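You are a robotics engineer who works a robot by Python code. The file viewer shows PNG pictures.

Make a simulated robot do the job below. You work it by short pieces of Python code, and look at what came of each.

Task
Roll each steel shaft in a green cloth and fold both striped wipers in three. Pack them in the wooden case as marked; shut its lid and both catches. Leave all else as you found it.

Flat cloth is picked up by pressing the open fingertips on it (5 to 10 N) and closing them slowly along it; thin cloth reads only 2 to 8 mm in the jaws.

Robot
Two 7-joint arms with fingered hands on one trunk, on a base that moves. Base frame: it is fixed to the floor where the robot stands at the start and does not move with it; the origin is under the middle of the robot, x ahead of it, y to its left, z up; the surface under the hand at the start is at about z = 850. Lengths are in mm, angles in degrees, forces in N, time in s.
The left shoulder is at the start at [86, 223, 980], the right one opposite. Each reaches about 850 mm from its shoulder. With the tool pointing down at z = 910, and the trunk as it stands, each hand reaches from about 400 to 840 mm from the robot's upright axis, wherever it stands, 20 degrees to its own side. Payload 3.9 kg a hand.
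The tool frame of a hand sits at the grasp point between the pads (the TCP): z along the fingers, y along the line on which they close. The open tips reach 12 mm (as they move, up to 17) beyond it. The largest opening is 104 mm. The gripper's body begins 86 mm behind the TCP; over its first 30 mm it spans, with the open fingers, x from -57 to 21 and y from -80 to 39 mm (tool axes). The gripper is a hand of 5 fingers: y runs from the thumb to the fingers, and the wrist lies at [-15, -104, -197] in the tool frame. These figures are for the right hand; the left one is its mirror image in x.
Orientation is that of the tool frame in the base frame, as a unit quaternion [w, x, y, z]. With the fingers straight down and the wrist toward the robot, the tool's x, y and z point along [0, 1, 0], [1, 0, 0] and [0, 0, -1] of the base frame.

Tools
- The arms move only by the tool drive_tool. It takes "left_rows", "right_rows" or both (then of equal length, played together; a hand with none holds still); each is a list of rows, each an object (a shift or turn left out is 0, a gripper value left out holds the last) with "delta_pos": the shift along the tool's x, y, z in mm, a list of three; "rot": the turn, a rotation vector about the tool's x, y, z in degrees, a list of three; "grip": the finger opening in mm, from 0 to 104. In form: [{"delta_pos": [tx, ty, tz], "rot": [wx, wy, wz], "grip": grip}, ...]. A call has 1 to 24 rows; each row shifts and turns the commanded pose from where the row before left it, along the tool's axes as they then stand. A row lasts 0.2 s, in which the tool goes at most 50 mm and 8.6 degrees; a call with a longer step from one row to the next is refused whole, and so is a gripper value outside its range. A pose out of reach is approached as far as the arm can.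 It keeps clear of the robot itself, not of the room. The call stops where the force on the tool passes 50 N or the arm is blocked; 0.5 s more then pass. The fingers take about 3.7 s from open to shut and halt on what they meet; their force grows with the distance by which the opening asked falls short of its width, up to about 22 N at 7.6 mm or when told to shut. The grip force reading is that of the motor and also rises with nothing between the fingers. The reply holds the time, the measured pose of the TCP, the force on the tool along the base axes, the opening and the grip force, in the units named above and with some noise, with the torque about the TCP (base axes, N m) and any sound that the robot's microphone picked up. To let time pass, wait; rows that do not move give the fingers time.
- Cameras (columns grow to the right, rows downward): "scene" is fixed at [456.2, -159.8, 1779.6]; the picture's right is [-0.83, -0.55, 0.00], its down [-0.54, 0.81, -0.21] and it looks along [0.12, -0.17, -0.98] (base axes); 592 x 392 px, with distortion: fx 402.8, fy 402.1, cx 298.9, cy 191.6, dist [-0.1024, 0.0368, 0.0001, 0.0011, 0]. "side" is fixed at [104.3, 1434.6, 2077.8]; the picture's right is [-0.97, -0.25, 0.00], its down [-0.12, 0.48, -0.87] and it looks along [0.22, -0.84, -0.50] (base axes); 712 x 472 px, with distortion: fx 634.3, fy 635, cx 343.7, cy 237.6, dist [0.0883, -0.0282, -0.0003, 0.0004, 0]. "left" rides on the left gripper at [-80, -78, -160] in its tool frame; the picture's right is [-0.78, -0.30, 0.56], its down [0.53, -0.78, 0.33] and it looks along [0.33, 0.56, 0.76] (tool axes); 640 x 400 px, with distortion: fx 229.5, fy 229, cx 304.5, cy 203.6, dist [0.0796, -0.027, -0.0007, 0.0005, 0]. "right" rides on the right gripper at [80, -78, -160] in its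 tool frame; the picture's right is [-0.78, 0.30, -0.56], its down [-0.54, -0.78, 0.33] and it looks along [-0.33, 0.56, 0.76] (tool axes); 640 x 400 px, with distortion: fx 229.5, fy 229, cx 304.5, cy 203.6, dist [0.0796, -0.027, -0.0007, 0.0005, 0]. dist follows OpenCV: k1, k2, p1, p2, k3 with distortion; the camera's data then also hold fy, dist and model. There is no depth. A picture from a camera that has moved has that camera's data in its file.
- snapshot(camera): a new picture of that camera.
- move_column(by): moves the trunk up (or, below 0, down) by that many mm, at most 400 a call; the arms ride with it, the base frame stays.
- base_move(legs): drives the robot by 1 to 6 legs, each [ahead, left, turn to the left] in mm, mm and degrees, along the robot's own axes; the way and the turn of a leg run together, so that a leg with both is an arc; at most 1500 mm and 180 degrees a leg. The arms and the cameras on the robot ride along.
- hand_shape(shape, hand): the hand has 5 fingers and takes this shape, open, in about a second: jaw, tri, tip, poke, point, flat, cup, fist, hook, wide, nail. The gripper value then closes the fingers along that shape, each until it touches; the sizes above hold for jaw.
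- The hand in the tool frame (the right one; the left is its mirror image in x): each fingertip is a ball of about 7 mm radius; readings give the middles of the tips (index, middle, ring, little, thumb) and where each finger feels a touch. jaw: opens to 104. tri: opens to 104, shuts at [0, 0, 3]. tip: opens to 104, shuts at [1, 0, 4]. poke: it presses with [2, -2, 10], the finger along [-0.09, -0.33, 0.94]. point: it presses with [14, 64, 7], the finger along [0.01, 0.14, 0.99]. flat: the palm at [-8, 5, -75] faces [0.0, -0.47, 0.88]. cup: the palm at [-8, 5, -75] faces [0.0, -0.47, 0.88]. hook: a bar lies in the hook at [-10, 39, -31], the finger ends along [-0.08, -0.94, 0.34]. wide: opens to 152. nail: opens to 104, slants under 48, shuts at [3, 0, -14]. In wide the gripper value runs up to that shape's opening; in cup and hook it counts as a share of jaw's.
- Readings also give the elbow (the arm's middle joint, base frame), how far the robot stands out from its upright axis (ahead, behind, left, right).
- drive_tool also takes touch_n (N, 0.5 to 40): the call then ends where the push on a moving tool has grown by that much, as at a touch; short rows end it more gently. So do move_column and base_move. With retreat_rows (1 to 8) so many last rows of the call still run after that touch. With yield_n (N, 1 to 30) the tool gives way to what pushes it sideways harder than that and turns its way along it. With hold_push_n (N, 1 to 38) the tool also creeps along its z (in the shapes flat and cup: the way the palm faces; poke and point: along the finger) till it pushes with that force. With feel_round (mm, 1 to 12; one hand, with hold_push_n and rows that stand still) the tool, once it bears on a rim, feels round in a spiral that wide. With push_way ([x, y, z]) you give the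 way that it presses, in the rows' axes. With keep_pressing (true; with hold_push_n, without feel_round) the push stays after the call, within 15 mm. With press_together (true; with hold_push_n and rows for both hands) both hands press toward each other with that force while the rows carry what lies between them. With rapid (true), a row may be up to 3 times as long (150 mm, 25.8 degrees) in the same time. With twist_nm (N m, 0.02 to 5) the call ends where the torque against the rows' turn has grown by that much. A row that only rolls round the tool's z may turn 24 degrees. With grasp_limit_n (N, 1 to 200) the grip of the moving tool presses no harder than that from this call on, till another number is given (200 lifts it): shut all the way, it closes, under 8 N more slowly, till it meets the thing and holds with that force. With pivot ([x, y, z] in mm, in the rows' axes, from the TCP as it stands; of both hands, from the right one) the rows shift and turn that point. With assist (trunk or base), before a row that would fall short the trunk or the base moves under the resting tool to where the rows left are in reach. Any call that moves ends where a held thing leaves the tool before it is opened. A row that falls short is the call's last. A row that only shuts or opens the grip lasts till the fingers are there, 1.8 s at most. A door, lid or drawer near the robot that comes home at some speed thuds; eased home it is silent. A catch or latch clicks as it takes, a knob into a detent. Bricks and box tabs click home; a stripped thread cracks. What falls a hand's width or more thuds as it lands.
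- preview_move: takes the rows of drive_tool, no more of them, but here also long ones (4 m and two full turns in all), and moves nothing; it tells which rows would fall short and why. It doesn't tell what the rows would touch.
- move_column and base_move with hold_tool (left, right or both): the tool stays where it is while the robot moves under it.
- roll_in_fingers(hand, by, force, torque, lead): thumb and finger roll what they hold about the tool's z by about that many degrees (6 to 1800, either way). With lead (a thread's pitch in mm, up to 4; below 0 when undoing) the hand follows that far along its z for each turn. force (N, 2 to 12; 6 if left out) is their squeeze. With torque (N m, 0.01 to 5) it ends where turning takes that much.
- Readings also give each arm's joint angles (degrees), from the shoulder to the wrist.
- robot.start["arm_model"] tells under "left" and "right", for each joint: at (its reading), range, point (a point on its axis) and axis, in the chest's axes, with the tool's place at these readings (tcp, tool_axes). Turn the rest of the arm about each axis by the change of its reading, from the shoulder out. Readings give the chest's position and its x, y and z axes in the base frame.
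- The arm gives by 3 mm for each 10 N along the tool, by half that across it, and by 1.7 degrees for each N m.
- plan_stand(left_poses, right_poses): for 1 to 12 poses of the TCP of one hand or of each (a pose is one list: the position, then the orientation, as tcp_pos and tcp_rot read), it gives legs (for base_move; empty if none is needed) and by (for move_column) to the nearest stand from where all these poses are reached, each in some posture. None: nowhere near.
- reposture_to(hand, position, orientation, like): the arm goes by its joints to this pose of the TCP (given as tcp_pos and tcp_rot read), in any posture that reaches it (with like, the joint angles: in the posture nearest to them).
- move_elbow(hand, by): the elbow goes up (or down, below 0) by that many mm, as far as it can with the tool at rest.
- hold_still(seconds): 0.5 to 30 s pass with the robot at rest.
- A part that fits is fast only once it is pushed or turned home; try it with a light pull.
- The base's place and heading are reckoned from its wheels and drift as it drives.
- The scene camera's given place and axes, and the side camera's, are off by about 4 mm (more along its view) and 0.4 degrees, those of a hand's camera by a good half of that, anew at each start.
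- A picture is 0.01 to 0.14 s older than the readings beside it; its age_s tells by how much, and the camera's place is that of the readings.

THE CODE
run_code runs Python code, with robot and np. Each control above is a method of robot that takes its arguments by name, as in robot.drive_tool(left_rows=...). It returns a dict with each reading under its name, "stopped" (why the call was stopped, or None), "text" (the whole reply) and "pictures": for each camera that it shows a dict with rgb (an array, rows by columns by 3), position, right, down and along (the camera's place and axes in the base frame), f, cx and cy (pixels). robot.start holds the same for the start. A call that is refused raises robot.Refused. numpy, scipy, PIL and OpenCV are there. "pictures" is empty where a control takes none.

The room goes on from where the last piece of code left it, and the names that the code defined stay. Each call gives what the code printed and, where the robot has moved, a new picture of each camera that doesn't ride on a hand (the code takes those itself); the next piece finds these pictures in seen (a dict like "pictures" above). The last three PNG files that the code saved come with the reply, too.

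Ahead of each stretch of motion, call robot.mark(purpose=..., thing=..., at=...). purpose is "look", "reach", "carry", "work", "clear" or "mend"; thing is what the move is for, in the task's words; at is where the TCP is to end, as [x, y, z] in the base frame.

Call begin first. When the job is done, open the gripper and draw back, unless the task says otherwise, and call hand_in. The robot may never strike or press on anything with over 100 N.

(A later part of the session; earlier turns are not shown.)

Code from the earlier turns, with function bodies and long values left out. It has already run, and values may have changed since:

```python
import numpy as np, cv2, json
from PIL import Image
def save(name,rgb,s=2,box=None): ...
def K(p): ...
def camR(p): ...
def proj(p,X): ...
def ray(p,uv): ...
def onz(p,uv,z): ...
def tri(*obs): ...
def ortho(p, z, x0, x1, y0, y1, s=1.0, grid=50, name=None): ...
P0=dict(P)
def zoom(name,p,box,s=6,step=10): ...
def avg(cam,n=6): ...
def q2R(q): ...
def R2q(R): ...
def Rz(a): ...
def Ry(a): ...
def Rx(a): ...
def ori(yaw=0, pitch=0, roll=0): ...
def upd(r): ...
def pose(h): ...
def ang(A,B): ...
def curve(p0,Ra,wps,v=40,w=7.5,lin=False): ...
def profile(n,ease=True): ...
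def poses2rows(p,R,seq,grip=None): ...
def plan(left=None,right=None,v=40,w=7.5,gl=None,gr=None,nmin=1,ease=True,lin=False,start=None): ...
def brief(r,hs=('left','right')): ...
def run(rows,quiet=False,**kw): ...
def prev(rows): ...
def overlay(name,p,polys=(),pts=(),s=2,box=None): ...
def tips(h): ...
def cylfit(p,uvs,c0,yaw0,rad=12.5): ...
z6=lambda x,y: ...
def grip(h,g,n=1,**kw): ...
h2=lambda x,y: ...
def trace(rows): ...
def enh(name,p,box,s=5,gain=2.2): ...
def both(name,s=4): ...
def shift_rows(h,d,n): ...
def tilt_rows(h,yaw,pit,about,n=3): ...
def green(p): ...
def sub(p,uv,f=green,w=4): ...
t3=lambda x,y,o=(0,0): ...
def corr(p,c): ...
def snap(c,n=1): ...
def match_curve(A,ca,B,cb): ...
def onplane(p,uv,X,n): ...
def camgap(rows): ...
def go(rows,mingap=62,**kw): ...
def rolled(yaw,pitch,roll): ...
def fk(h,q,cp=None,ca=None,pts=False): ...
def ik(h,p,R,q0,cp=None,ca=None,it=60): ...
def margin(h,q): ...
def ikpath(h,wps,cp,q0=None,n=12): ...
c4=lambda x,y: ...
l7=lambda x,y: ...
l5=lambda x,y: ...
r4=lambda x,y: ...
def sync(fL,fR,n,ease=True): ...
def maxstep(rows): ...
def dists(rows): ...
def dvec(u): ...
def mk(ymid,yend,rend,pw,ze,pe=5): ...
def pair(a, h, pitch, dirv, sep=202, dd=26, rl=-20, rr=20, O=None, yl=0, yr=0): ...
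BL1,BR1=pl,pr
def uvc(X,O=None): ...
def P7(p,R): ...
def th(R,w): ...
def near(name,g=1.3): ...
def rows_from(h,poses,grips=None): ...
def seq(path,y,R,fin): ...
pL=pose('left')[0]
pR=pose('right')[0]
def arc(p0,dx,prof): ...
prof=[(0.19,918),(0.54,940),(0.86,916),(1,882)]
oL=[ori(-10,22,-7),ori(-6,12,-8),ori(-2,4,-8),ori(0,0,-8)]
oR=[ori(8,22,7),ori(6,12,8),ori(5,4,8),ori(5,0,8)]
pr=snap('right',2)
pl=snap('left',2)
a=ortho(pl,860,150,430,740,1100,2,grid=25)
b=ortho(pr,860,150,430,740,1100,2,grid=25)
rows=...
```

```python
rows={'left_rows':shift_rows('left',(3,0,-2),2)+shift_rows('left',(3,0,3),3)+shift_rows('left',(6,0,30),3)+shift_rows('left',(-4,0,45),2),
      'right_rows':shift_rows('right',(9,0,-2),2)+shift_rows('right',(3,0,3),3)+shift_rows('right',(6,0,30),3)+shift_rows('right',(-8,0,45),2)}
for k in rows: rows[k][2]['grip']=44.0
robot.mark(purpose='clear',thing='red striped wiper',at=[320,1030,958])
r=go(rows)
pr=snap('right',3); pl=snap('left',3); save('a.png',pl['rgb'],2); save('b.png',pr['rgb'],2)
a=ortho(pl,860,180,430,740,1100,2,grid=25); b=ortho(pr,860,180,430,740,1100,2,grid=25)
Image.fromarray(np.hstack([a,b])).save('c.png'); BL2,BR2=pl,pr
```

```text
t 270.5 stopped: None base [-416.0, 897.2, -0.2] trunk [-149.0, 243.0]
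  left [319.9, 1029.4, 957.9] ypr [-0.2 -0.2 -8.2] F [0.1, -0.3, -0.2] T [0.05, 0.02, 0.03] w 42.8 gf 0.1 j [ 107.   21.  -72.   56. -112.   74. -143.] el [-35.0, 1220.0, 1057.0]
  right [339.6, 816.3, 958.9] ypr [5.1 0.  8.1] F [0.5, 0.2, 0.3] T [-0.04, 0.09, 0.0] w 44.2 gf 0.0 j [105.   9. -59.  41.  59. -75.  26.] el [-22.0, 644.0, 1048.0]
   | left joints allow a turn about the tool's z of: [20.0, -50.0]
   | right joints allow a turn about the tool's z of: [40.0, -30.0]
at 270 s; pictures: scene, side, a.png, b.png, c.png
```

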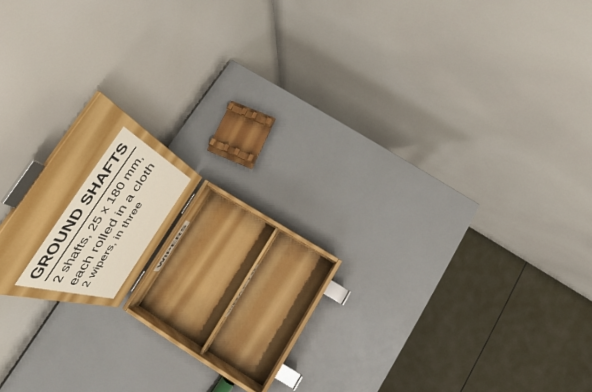

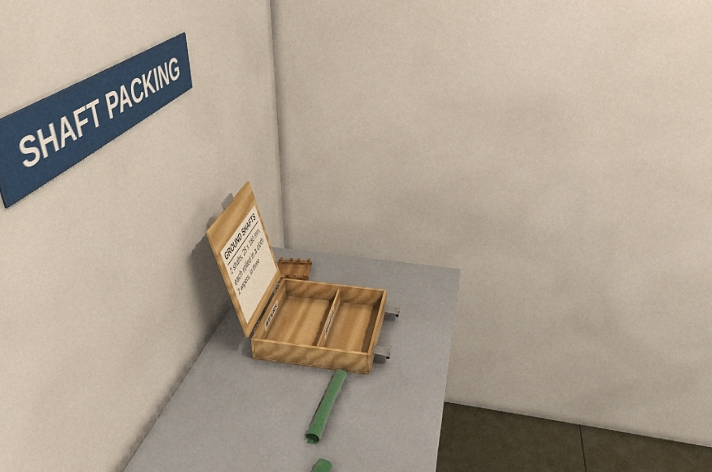

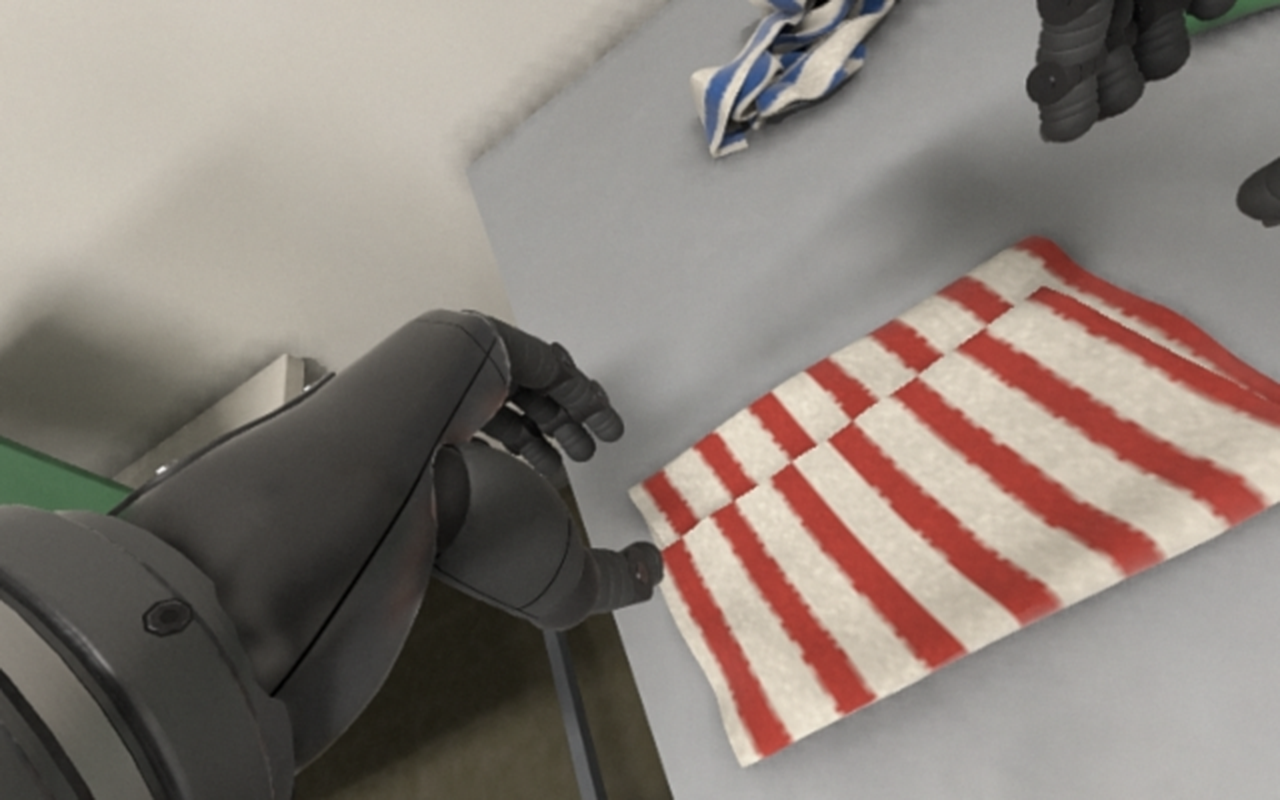

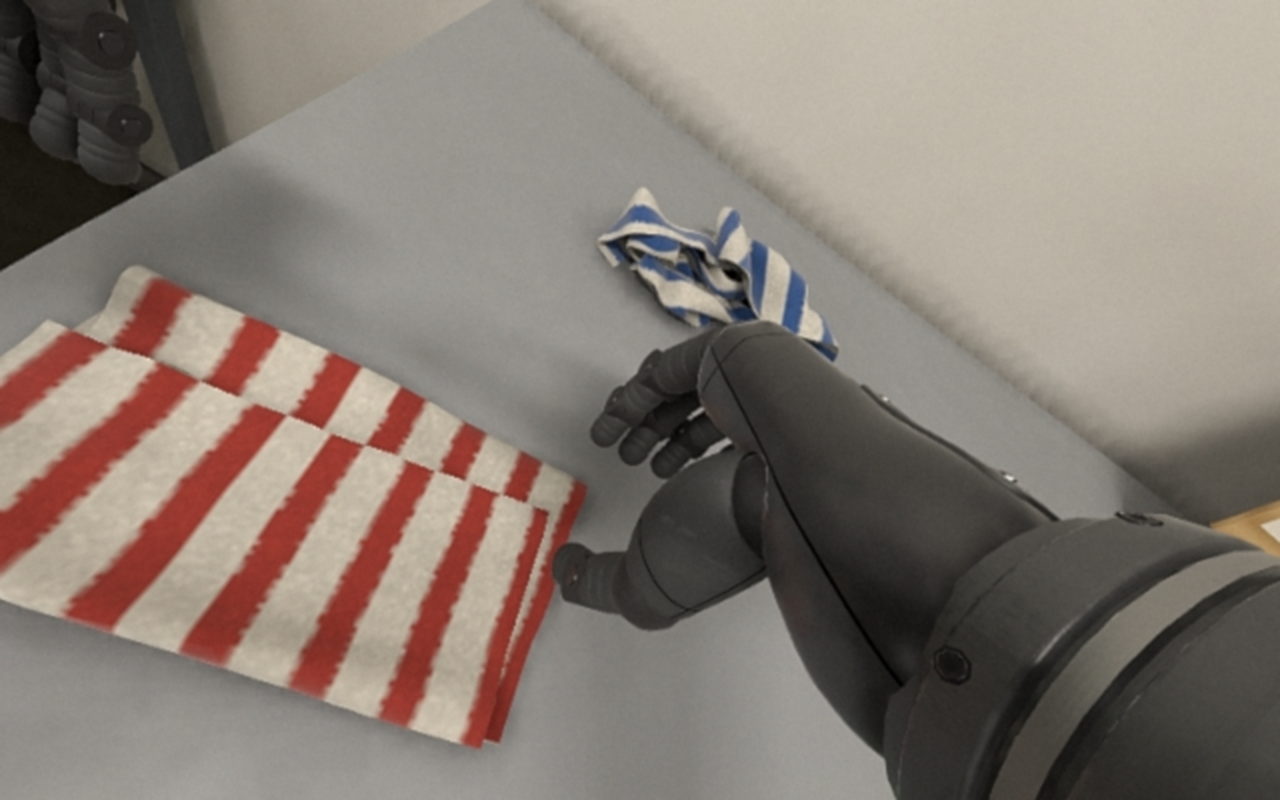

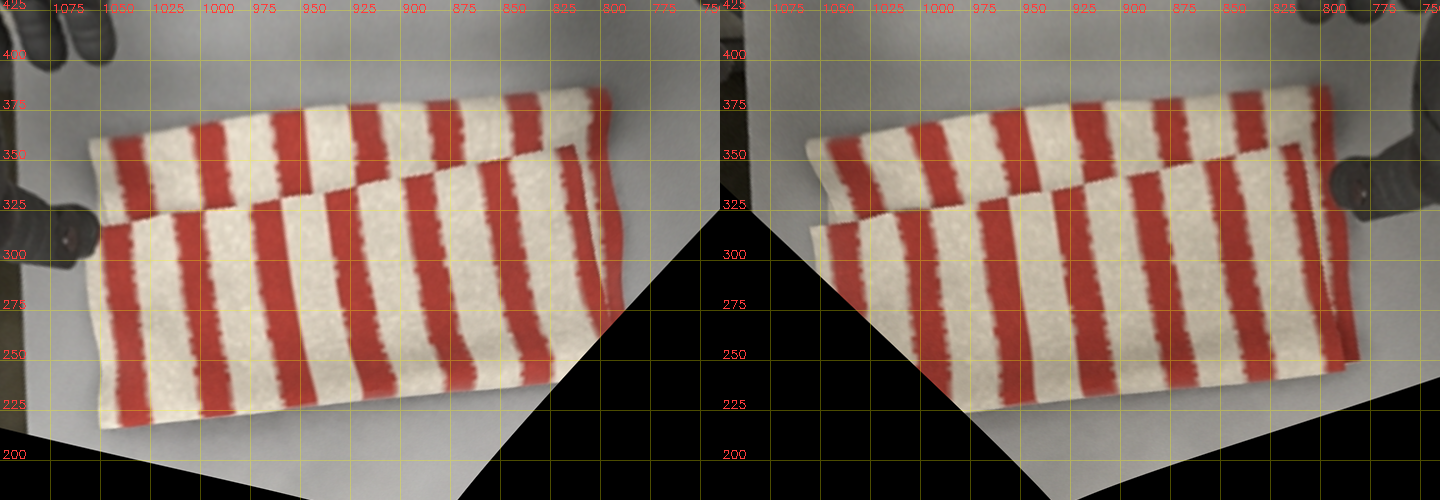

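```python
enh('a.png',BL1,(380,5,640,165),5,1.1); enh('b.png',BR1,(260,100,480,220),6,1.3)
pr_=P0 if False else None
enh('c.png',BR2,(285,85,430,190),8,1.4)
print(BL1['position'],BR1['position'])
```

```text
[ 420.3206666   998.63549296 1095.31302672] [ 401.23473012  827.12969974 1083.90398249]
at 270 s; pictures: a.png, b.png, c.png
```

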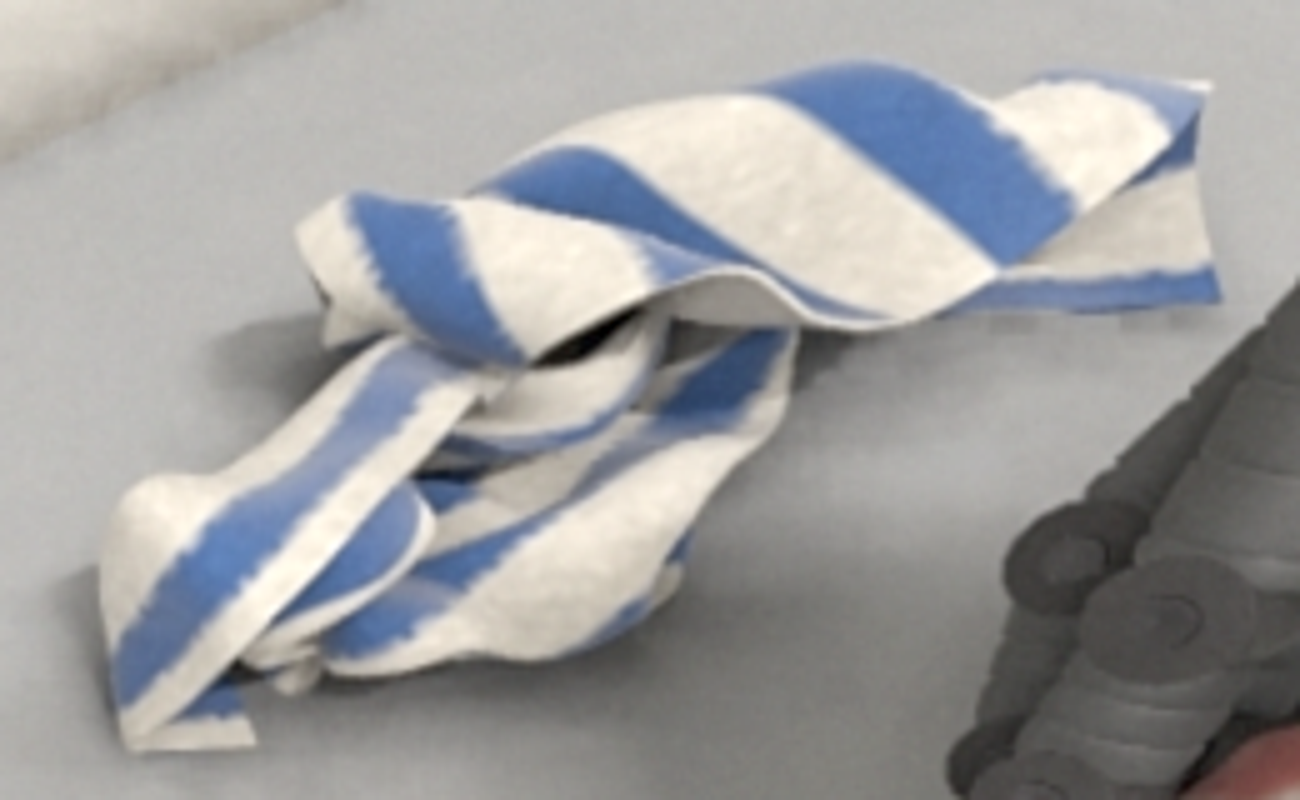

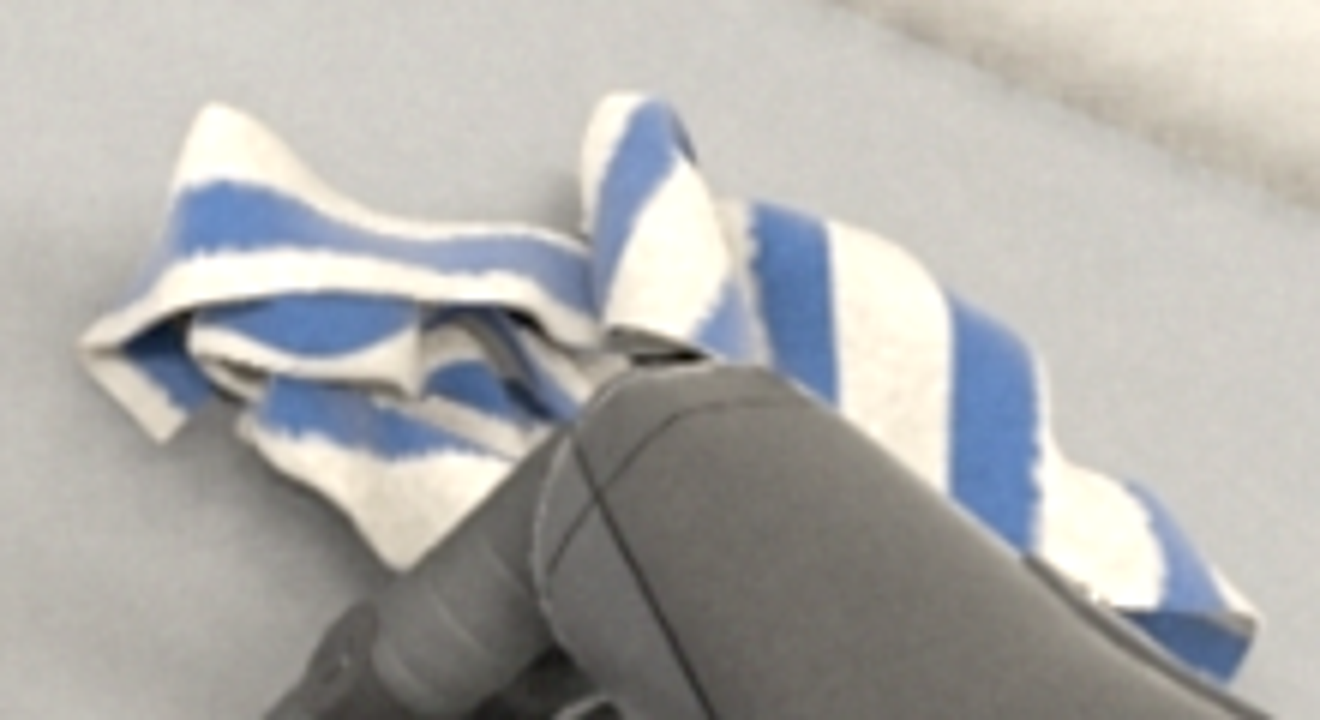

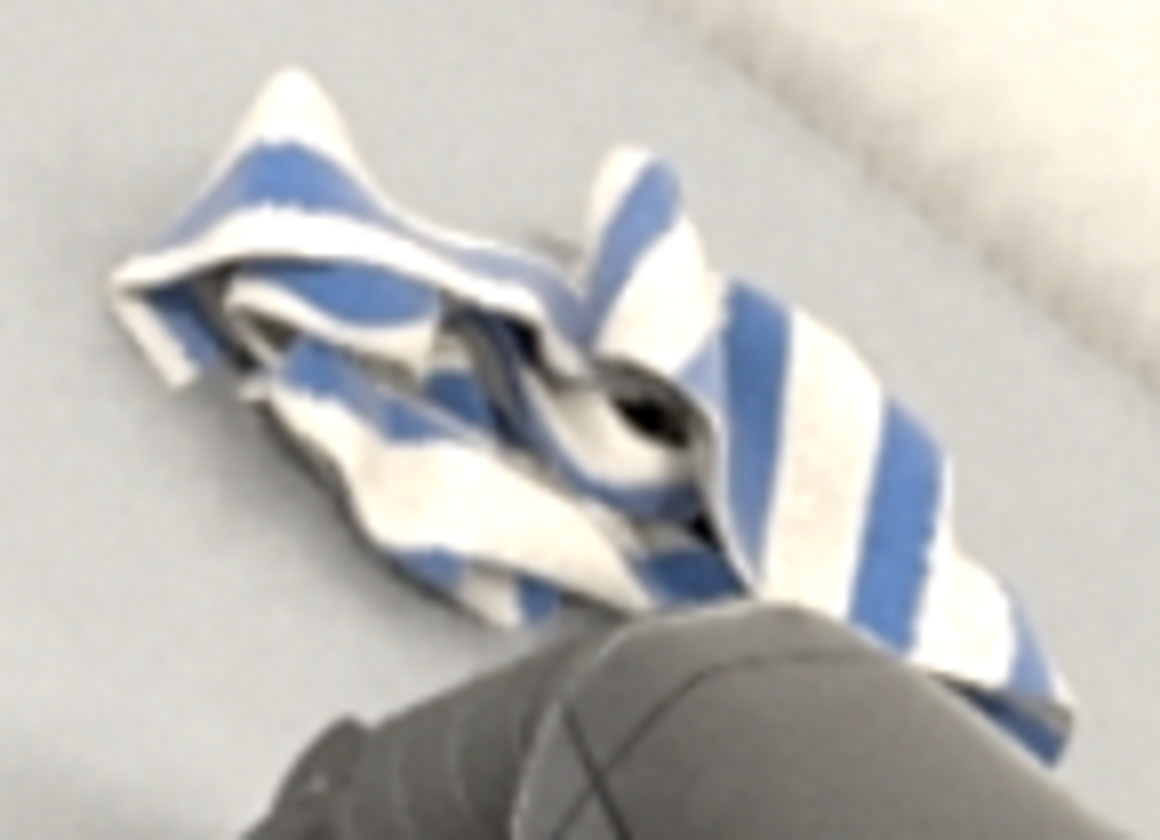

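```python
def cdx(y): return 358+(318-358)*(y-812)/(1055-812)
RLs=ori(8,0,-6); RRs=ori(10,0,6)
def tcp_for_mid(R,xy,w,z,h):
    off=R@np.array([(-1 if h=='right' else 1)*2.5,w/2+7,3.5]); return np.array([xy[0]-off[0],xy[1]-off[1],z])
TL=tcp_for_mid(RLs,(cdx(1030)+6,1030),44,880,'left'); TR=tcp_for_mid(RRs,(cdx(828)+6,828),44,880,'right'); print(TL,TR)
u8=np.array([np.cos(np.radians(5)),np.sin(np.radians(5)),0])
rows=plan(left=[(TL,RLs),(TL-[0,0,16],RLs),(TL-[0,0,16]+u8*50,RLs)],right=[(TR,RRs),(TR-[0,0,16],RRs),(TR-[0,0,16]+u8*36,RRs)],v=25,lin=True)
print(min(camgap(rows))); prev(rows)
```

```text
[ 299.69256266 1023.86416108  880.        ] [332.43861714 825.05244349 880.        ]
78
8 rows: every row is in reach
left fingertips at the last pose, as now bent (base frame): [[379.0, 1027.0, 861.0], [377.0, 1043.0, 859.0], [375.0, 1061.0, 862.0], [375.0, 1077.0, 872.0], [320.0, 1024.0, 861.0]]
right fingertips at the last pose, as now bent (base frame): [[396.0, 840.0, 860.0], [399.0, 823.0, 859.0], [403.0, 807.0, 861.0], [407.0, 790.0, 871.0], [339.0, 823.0, 861.0]]
at 270 s; pictures: scene, side
```

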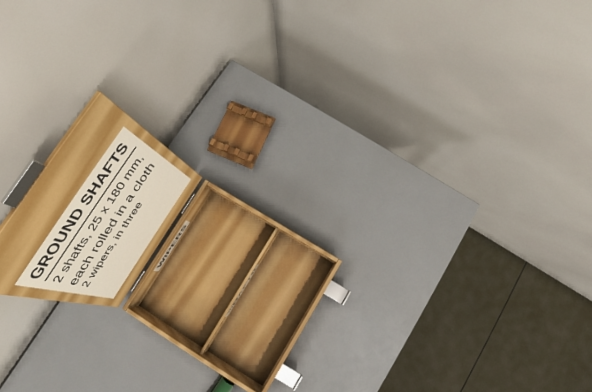

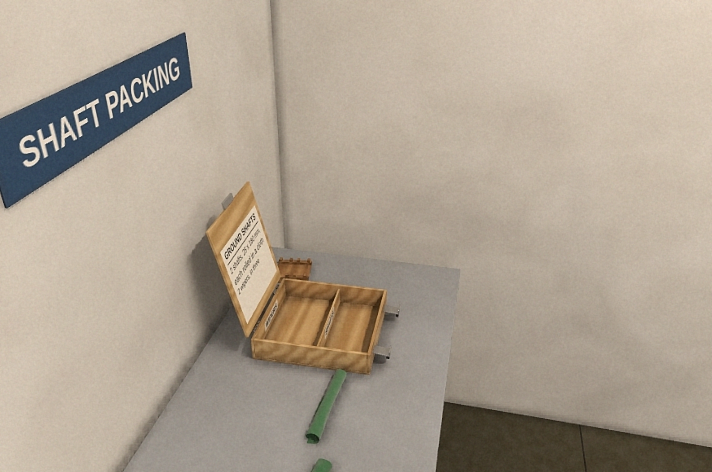

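```python
TL[2]=TR[2]=866
rows=plan(left=[(TL+[0,0,14],RLs),(TL,RLs)],right=[(TR+[0,0,14],RRs),(TR,RRs)],v=18)
for k in rows: rows[k]+= [{},{}]
robot.mark(purpose='mend',thing='red striped wiper (even out the thirds)',at=TL.round().tolist())
r=go(rows); print(tips('left').round(1),tips('right').round(1))
pr=snap('right',2); pl=snap('left',2); both('b.png')
```

```text
t 273.3 stopped: None base [-416.0, 897.2, -0.2] trunk [-149.0, 243.0]
  left [299.0, 1024.8, 866.4] ypr [ 7.9  0.2 -5.8] F [0.1, -0.4, -0.1] T [0.06, 0.02, 0.05] w 42.8 gf 0.1 j [ 100.   25.  -78.   70. -122.   73. -124.] el [-40.0, 1241.0, 1014.0]
  right [332.9, 825.8, 865.7] ypr [ 9.8 -0.2  5.7] F [0.1, 0.2, 0.9] T [-0.07, 0.05, -0.02] w 44.4 gf 0.1 j [ 96.  12. -63.  50.  58. -69.  26.] el [-24.0, 627.0, 994.0]
   | left_mean force: [0.11, -0.42, -0.02]
   | right_mean force: [0.34, 0.22, 0.81]
   | left joints allow a turn about the tool's z of: [30.0, -60.0]
   | right joints allow a turn about the tool's z of: [50.0, -40.0]
[[ 328.7 1022.7  863.1]
 [ 325.9 1039.3  862. ]
 [ 324.5 1056.2  863. ]
 [ 325.1 1073.1  873.4]
 [ 269.5 1020.6  863.1]] [[360.  837.2 862.3]
 [363.5 820.3 860.3]
 [366.9 804.8 863.6]
 [370.8 787.6 873.4]
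 [303.4 821.  862.9]]
at 273 s; pictures: scene, side, b.png
```

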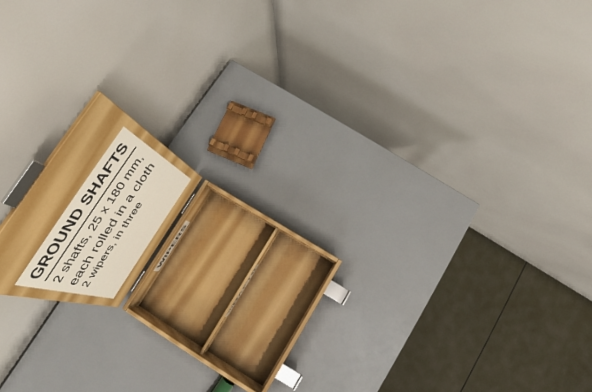

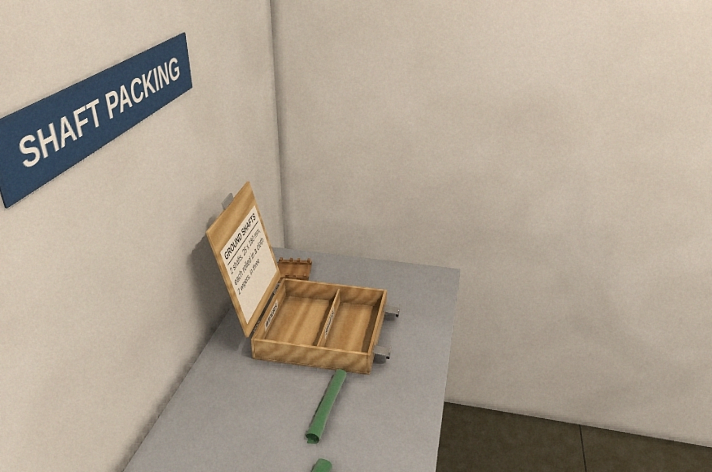

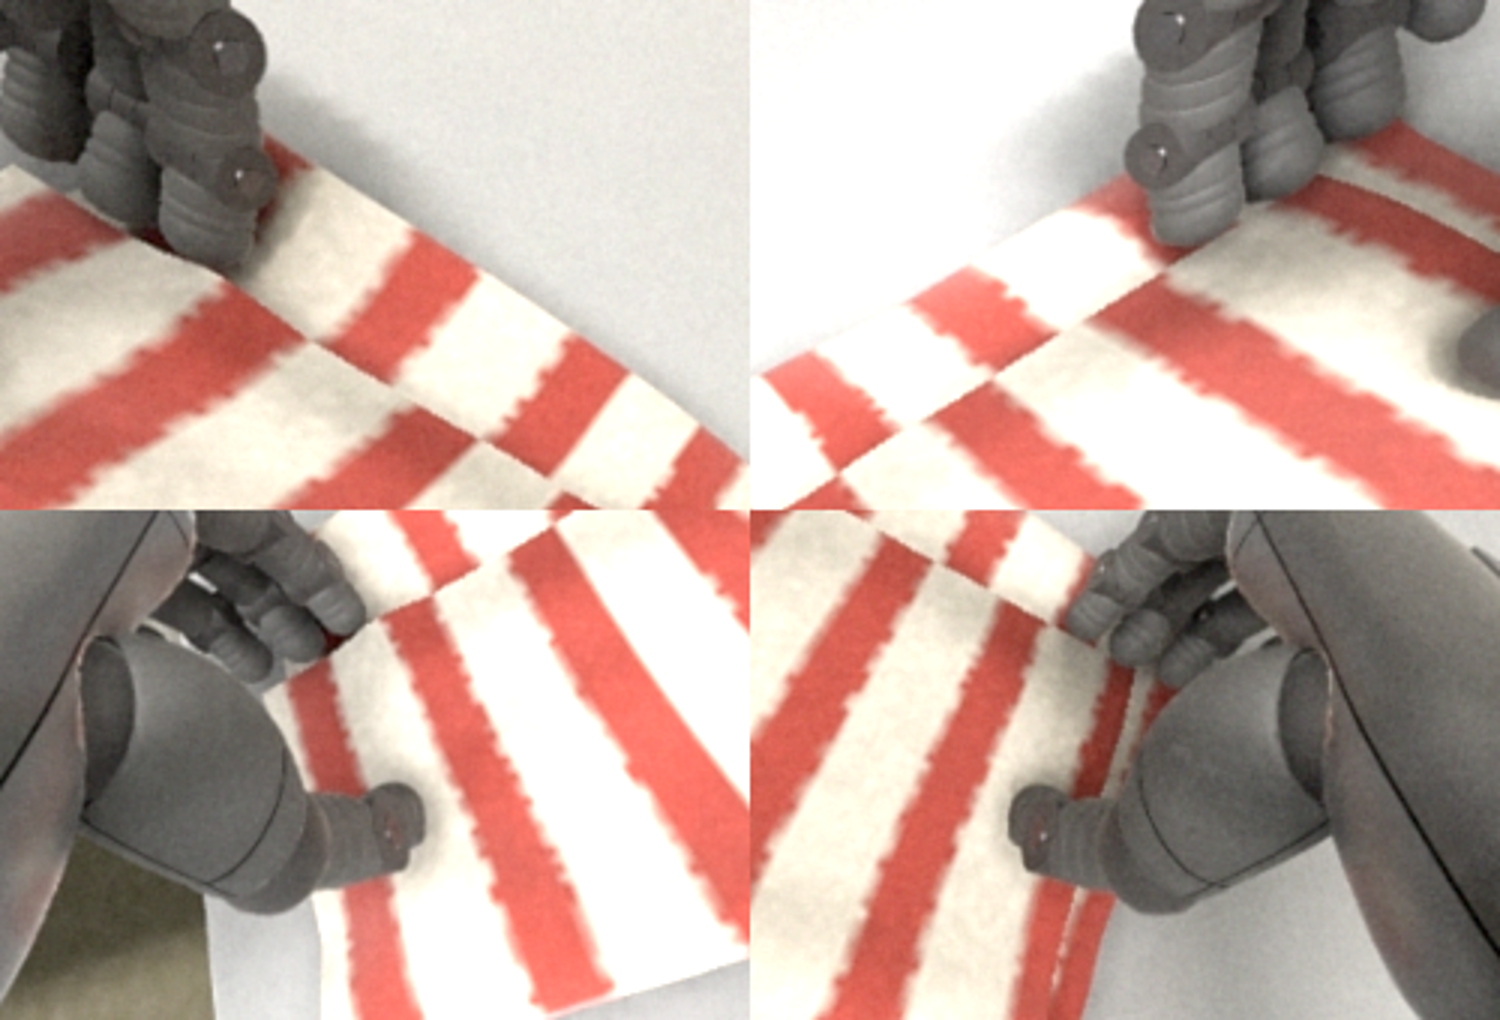

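```python
rows={'left_rows':shift_rows('left',(0,0,-1.6),1)+shift_rows('left',u8*22,5)+[{},{}],'right_rows':shift_rows('right',(0,0,-1.0),1)+shift_rows('right',u8*15,5)+[{},{}]}
r=go(rows); print(tips('left').round(1),tips('right').round(1))
pr=snap('right',2); pl=snap('left',2); both('b.png')
a=ortho(pl,860,180,430,740,1100,2,grid=25); b=ortho(pr,860,180,430,740,1100,2,grid=25)
Image.fromarray(np.hstack([a,b])).save('c.png')
```

```text
t 276.0 stopped: None base [-415.9, 897.2, -0.2] trunk [-149.0, 243.0]
  left [321.9, 1026.8, 864.7] ypr [ 7.9  0.2 -5.9] F [-0.1, -0.4, 1.6] T [0.07, -0.02, 0.05] w 45.1 gf 0.1 j [ 100.   21.  -78.   61. -122.   70. -128.] el [-33.0, 1222.0, 1016.0]
  right [348.0, 826.4, 865.6] ypr [9.9 0.  5.7] F [-0.7, 0.4, 3.9] T [-0.11, 0.02, -0.04] w 43.7 gf 0.1 j [ 97.   8. -63.  41.  59. -66.  22.] el [-21.0, 647.0, 1002.0]
   | left_mean force: [-0.04, -0.39, 1.11]
   | right_mean force: [-0.4, 0.35, 3.85]
   | left joints allow a turn about the tool's z of: [30.0, -50.0]
   | right joints allow a turn about the tool's z of: [40.0, -30.0]
[[ 351.6 1024.7  861.4]
 [ 347.9 1040.   860.6]
 [ 347.4 1058.2  861.3]
 [ 348.  1075.1  871.7]
 [ 291.3 1021.9  862.5]] [[375.1 837.8 862.2]
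 [378.6 821.  860.3]
 [382.  805.4 863.6]
 [385.9 788.3 873.4]
 [318.5 821.5 862.7]]
at 276 s; pictures: scene, side, b.png, c.png
```

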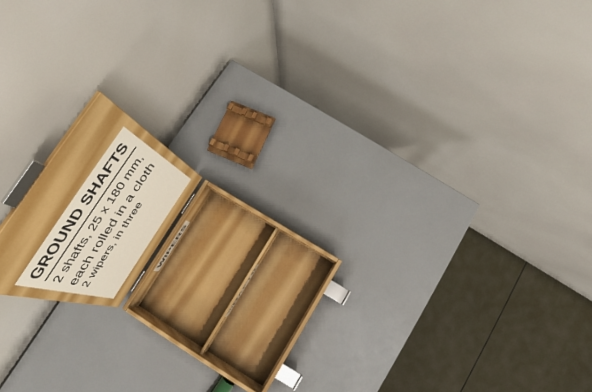

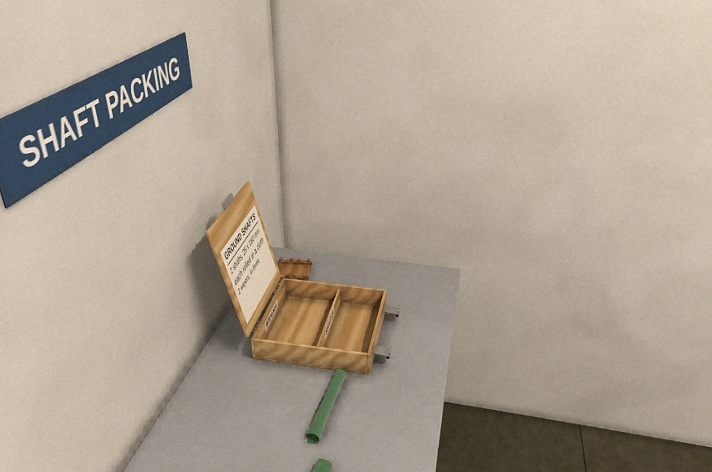

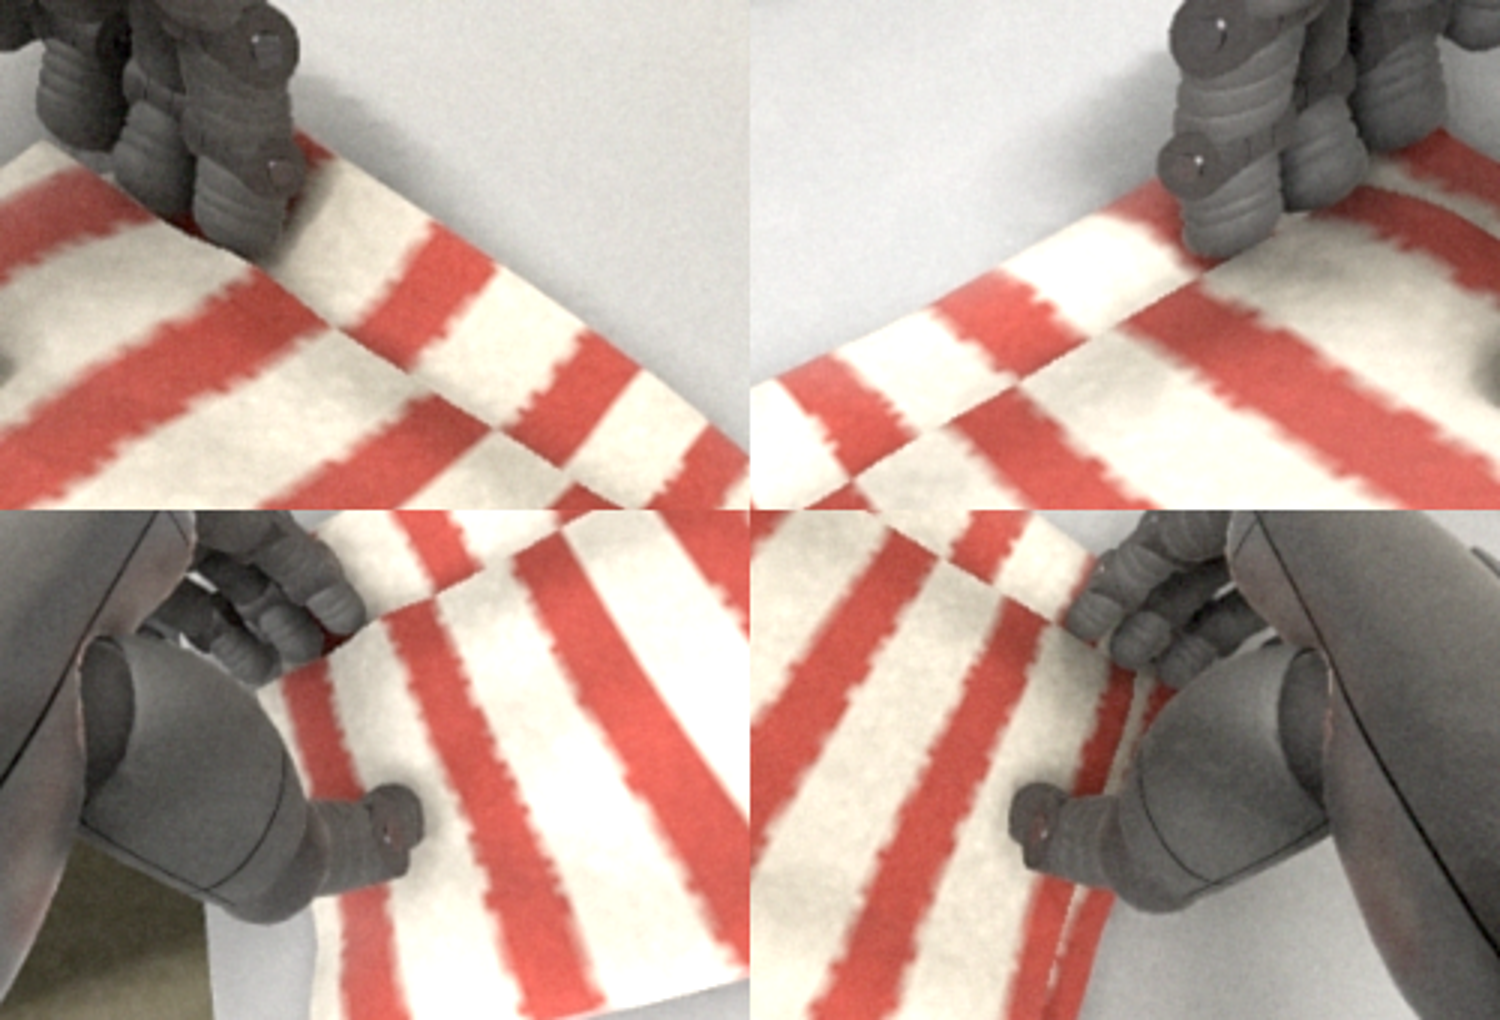

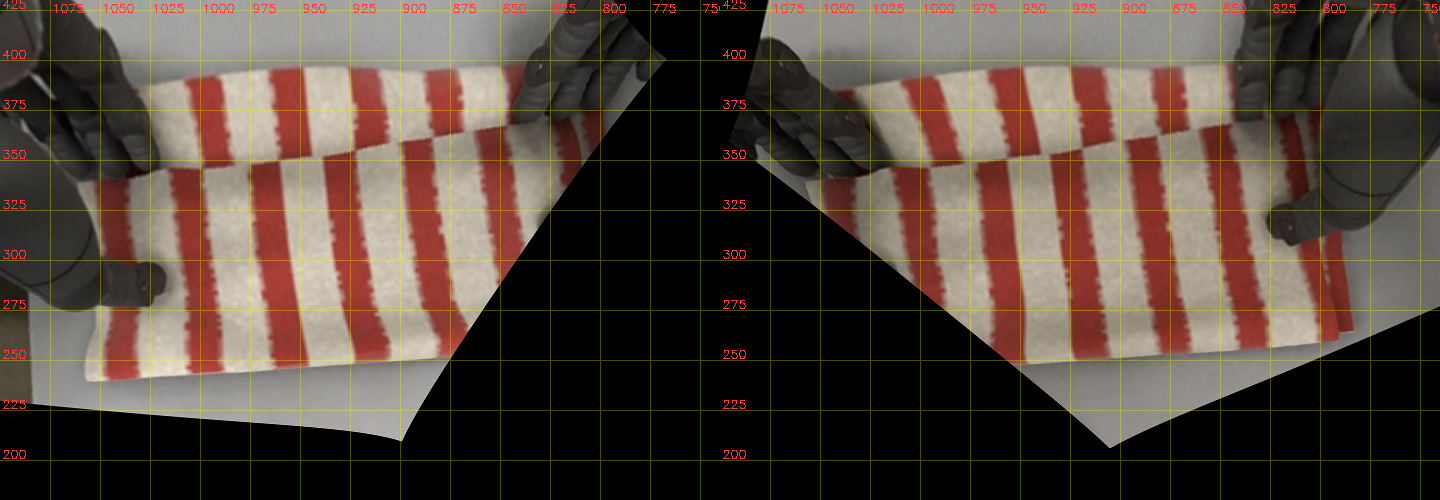

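```python
def stroke(w0,w1,dL,dR,push=4,n=None,w1R=None):
    w1R=w1 if w1R is None else w1R
    n=n or int(np.ceil(max(abs(w1-w0),abs(w1R-w0))/5))
    rows={'left_rows':[{}]+shift_rows('left',dL,n)+[{}],'right_rows':[{}]+shift_rows('right',dR,n)+[{}]}
    for i in range(n):
        rows['left_rows'][i+1]['grip']=float(w0+(w1-w0)*(i+1)/n); rows['right_rows'][i+1]['grip']=float(w0+(w1R-w0)*(i+1)/n)
    return go(rows,hold_push_n=push)
def look_top(x0=100,x1=430,y0=740,y1=1100,z=858):
    global pl,pr
    pr=snap('right',2); pl=snap('left',2)
    a=ortho(pl,z,x0,x1,y0,y1,2,grid=25); b=ortho(pr,z,x0,x1,y0,y1,2,grid=25)
    Image.fromarray(np.hstack([a,b])).save('c.png')
robot.mark(purpose='mend',thing='red striped wiper (reopen the top layer)',at=[262,1021,864])
r=stroke(44,104,-u8*60,-u8*60); print(tips('left').round(1),tips('right').round(1))
look_top(); save('a.png',pl['rgb'],2)
```

```text
t 279.4 stopped: None base [-415.9, 897.2, -0.2] trunk [-149.0, 243.0]
  left [263.3, 1020.0, 862.4] ypr [ 7.9  0.9 -5.9] F [1.5, -0.3, 4.4] T [0.13, -0.24, 0.02] w 97.1 gf 0.1 j [  99.   29.  -79.   82. -124.   76. -116.] el [-50.0, 1264.0, 1010.0]
  right [287.5, 820.1, 864.0] ypr [9.9 0.2 5.6] F [1.4, 0.4, 4.0] T [-0.03, -0.09, 0.04] w 98.9 gf 0.1 j [ 92.  20. -63.  69.  55. -74.  35.] el [-36.0, 583.0, 973.0]
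   | left joints allow a turn about the tool's z of: [40.0, -80.0]
   | right joints allow a turn about the tool's z of: [80.0, -60.0]
[[ 321.8 1022.6  860.5]
 [ 323.1 1038.9  859.6]
 [ 319.1 1056.   859.5]
 [ 313.7 1071.4  877.9]
 [ 204.1 1011.8  860.5]] [[342.4 836.1 861.8]
 [350.6 819.2 859.6]
 [350.8 803.1 861.4]
 [351.2 785.7 878.6]
 [228.8 810.1 862.2]]
at 280 s; pictures: scene, side, c.png, a.png
```

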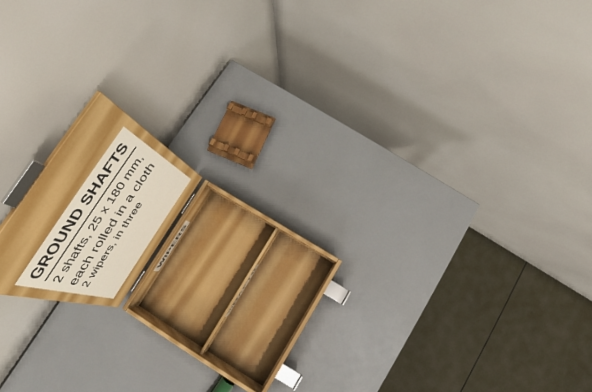

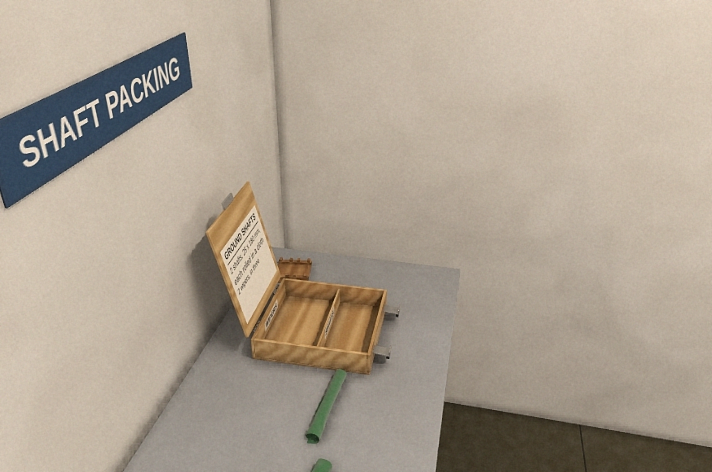

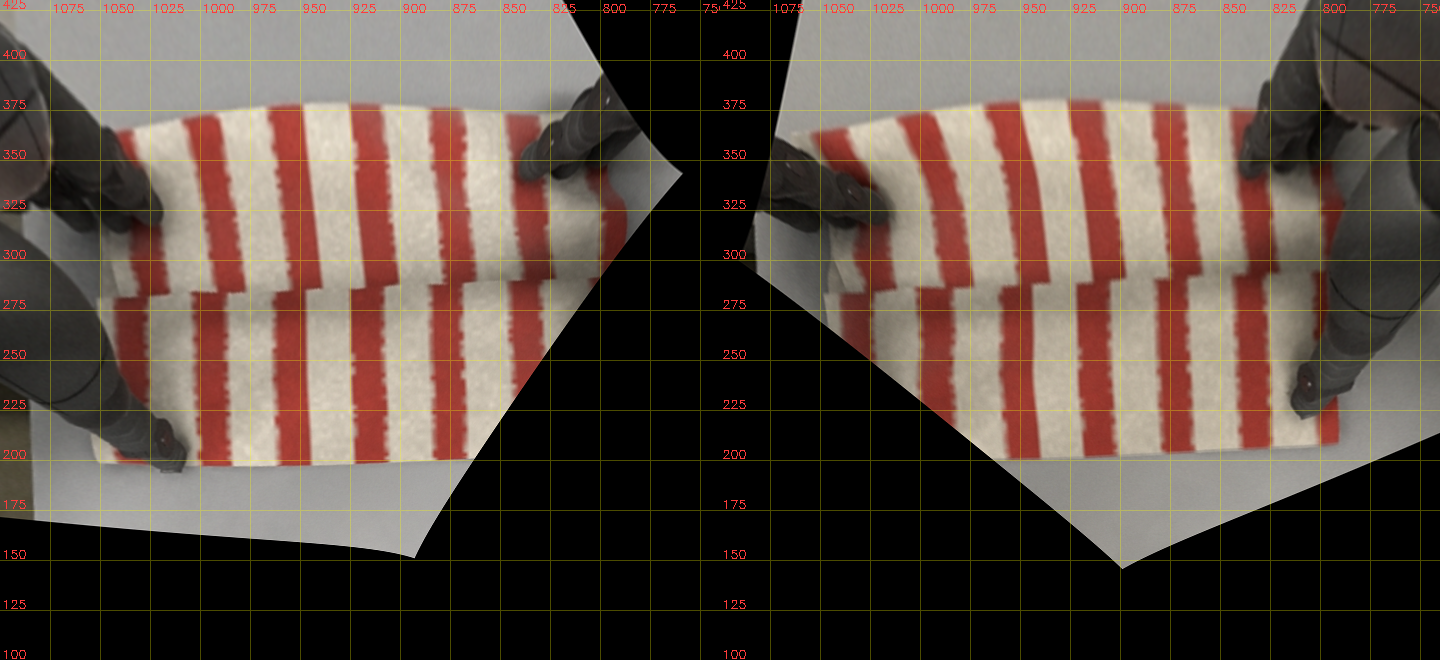

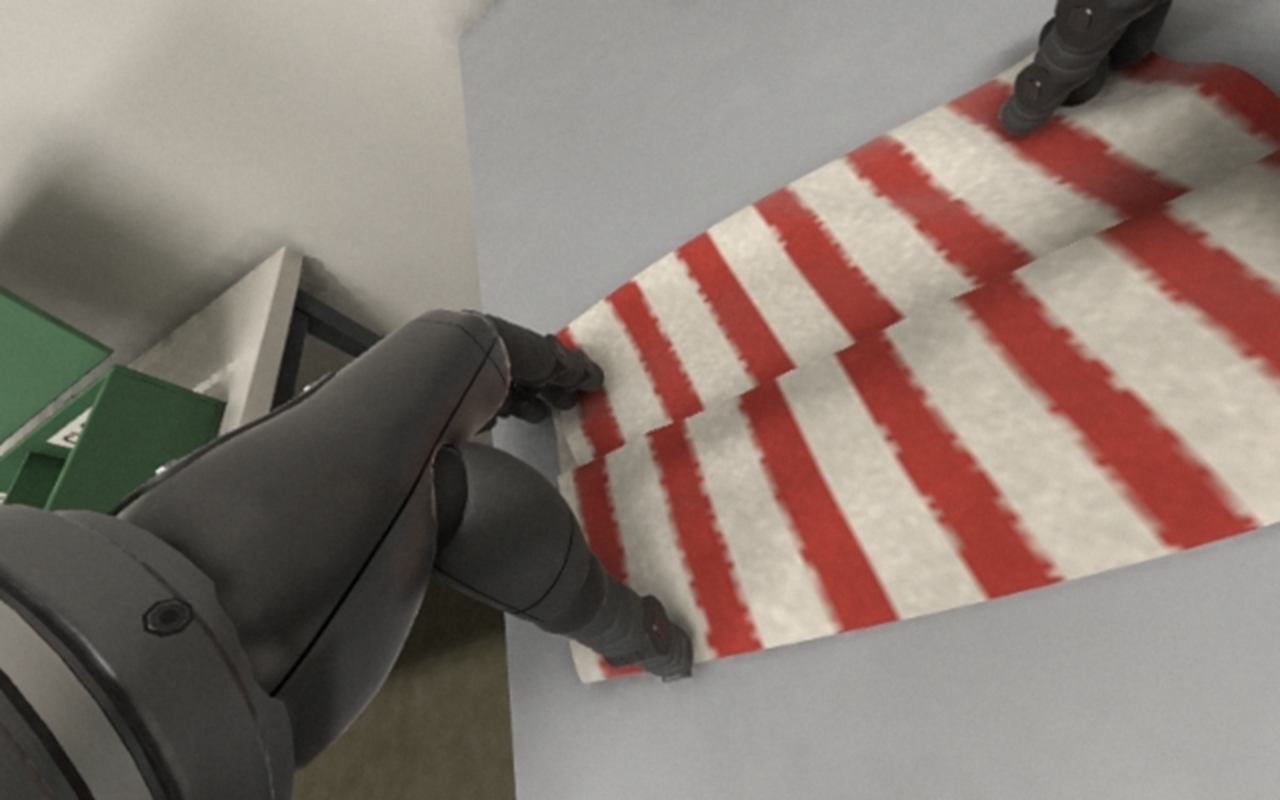

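```python
RLs=ori(3,0,-6); RRs=ori(5,0,6)
def replace(TL,TR,w,up=14,n=10):
    pL=pose('left')[0]; pR=pose('right')[0]
    rows=plan(left=[(pL+[0,0,up],RLs),(np.array(TL)+[0,0,up],RLs),(TL,RLs)],right=[(pR+[0,0,up],RRs),(np.array(TR)+[0,0,up],RRs),(TR,RRs)],v=18,nmin=n,lin=True)
    for k in rows: rows[k][1]['grip']=float(w)
    return go(rows)
robot.mark(purpose='mend',thing='red striped wiper (reopen the top layer)',at=[302,1020,866])
r=replace((302,1018,866),(313,826,866),50,up=18,n=13); print(tips('left').round(1),tips('right').round(1))
look_top(); save('a.png',pl['rgb'],2)
```

```text
t 284.1 stopped: None base [-415.9, 897.2, -0.2] trunk [-149.0, 243.0]
  left [301.7, 1017.7, 864.7] ypr [ 3.4 -0.4 -5.9] F [0.1, 0.0, 4.3] T [0.12, -0.07, 0.06] w 49.7 gf 0.0 j [ 100.   24.  -78.   67. -120.   70. -129.] el [-38.0, 1236.0, 1014.0]
  right [312.9, 827.2, 865.8] ypr [ 5.1 -0.1  6.3] F [0.6, 0.4, 2.8] T [-0.07, 0.0, 0.01] w 49.5 gf 0.1 j [ 93.  15. -62.  59.  53. -73.  36.] el [-28.0, 611.0, 982.0]
   | left joints allow a turn about the tool's z of: [30.0, -60.0]
   | right joints allow a turn about the tool's z of: [60.0, -50.0]
[[ 334.5 1013.3  860.4]
 [ 332.4 1030.4  859. ]
 [ 333.1 1047.2  860.2]
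 [ 333.3 1063.6  872.5]
 [ 268.5 1015.3  862.1]] [[343.8 836.5 862. ]
 [345.7 819.5 860.4]
 [348.7 802.7 863.3]
 [350.6 786.3 873. ]
 [280.5 825.  863.1]]
at 284 s; pictures: scene, side, c.png, a.png
```

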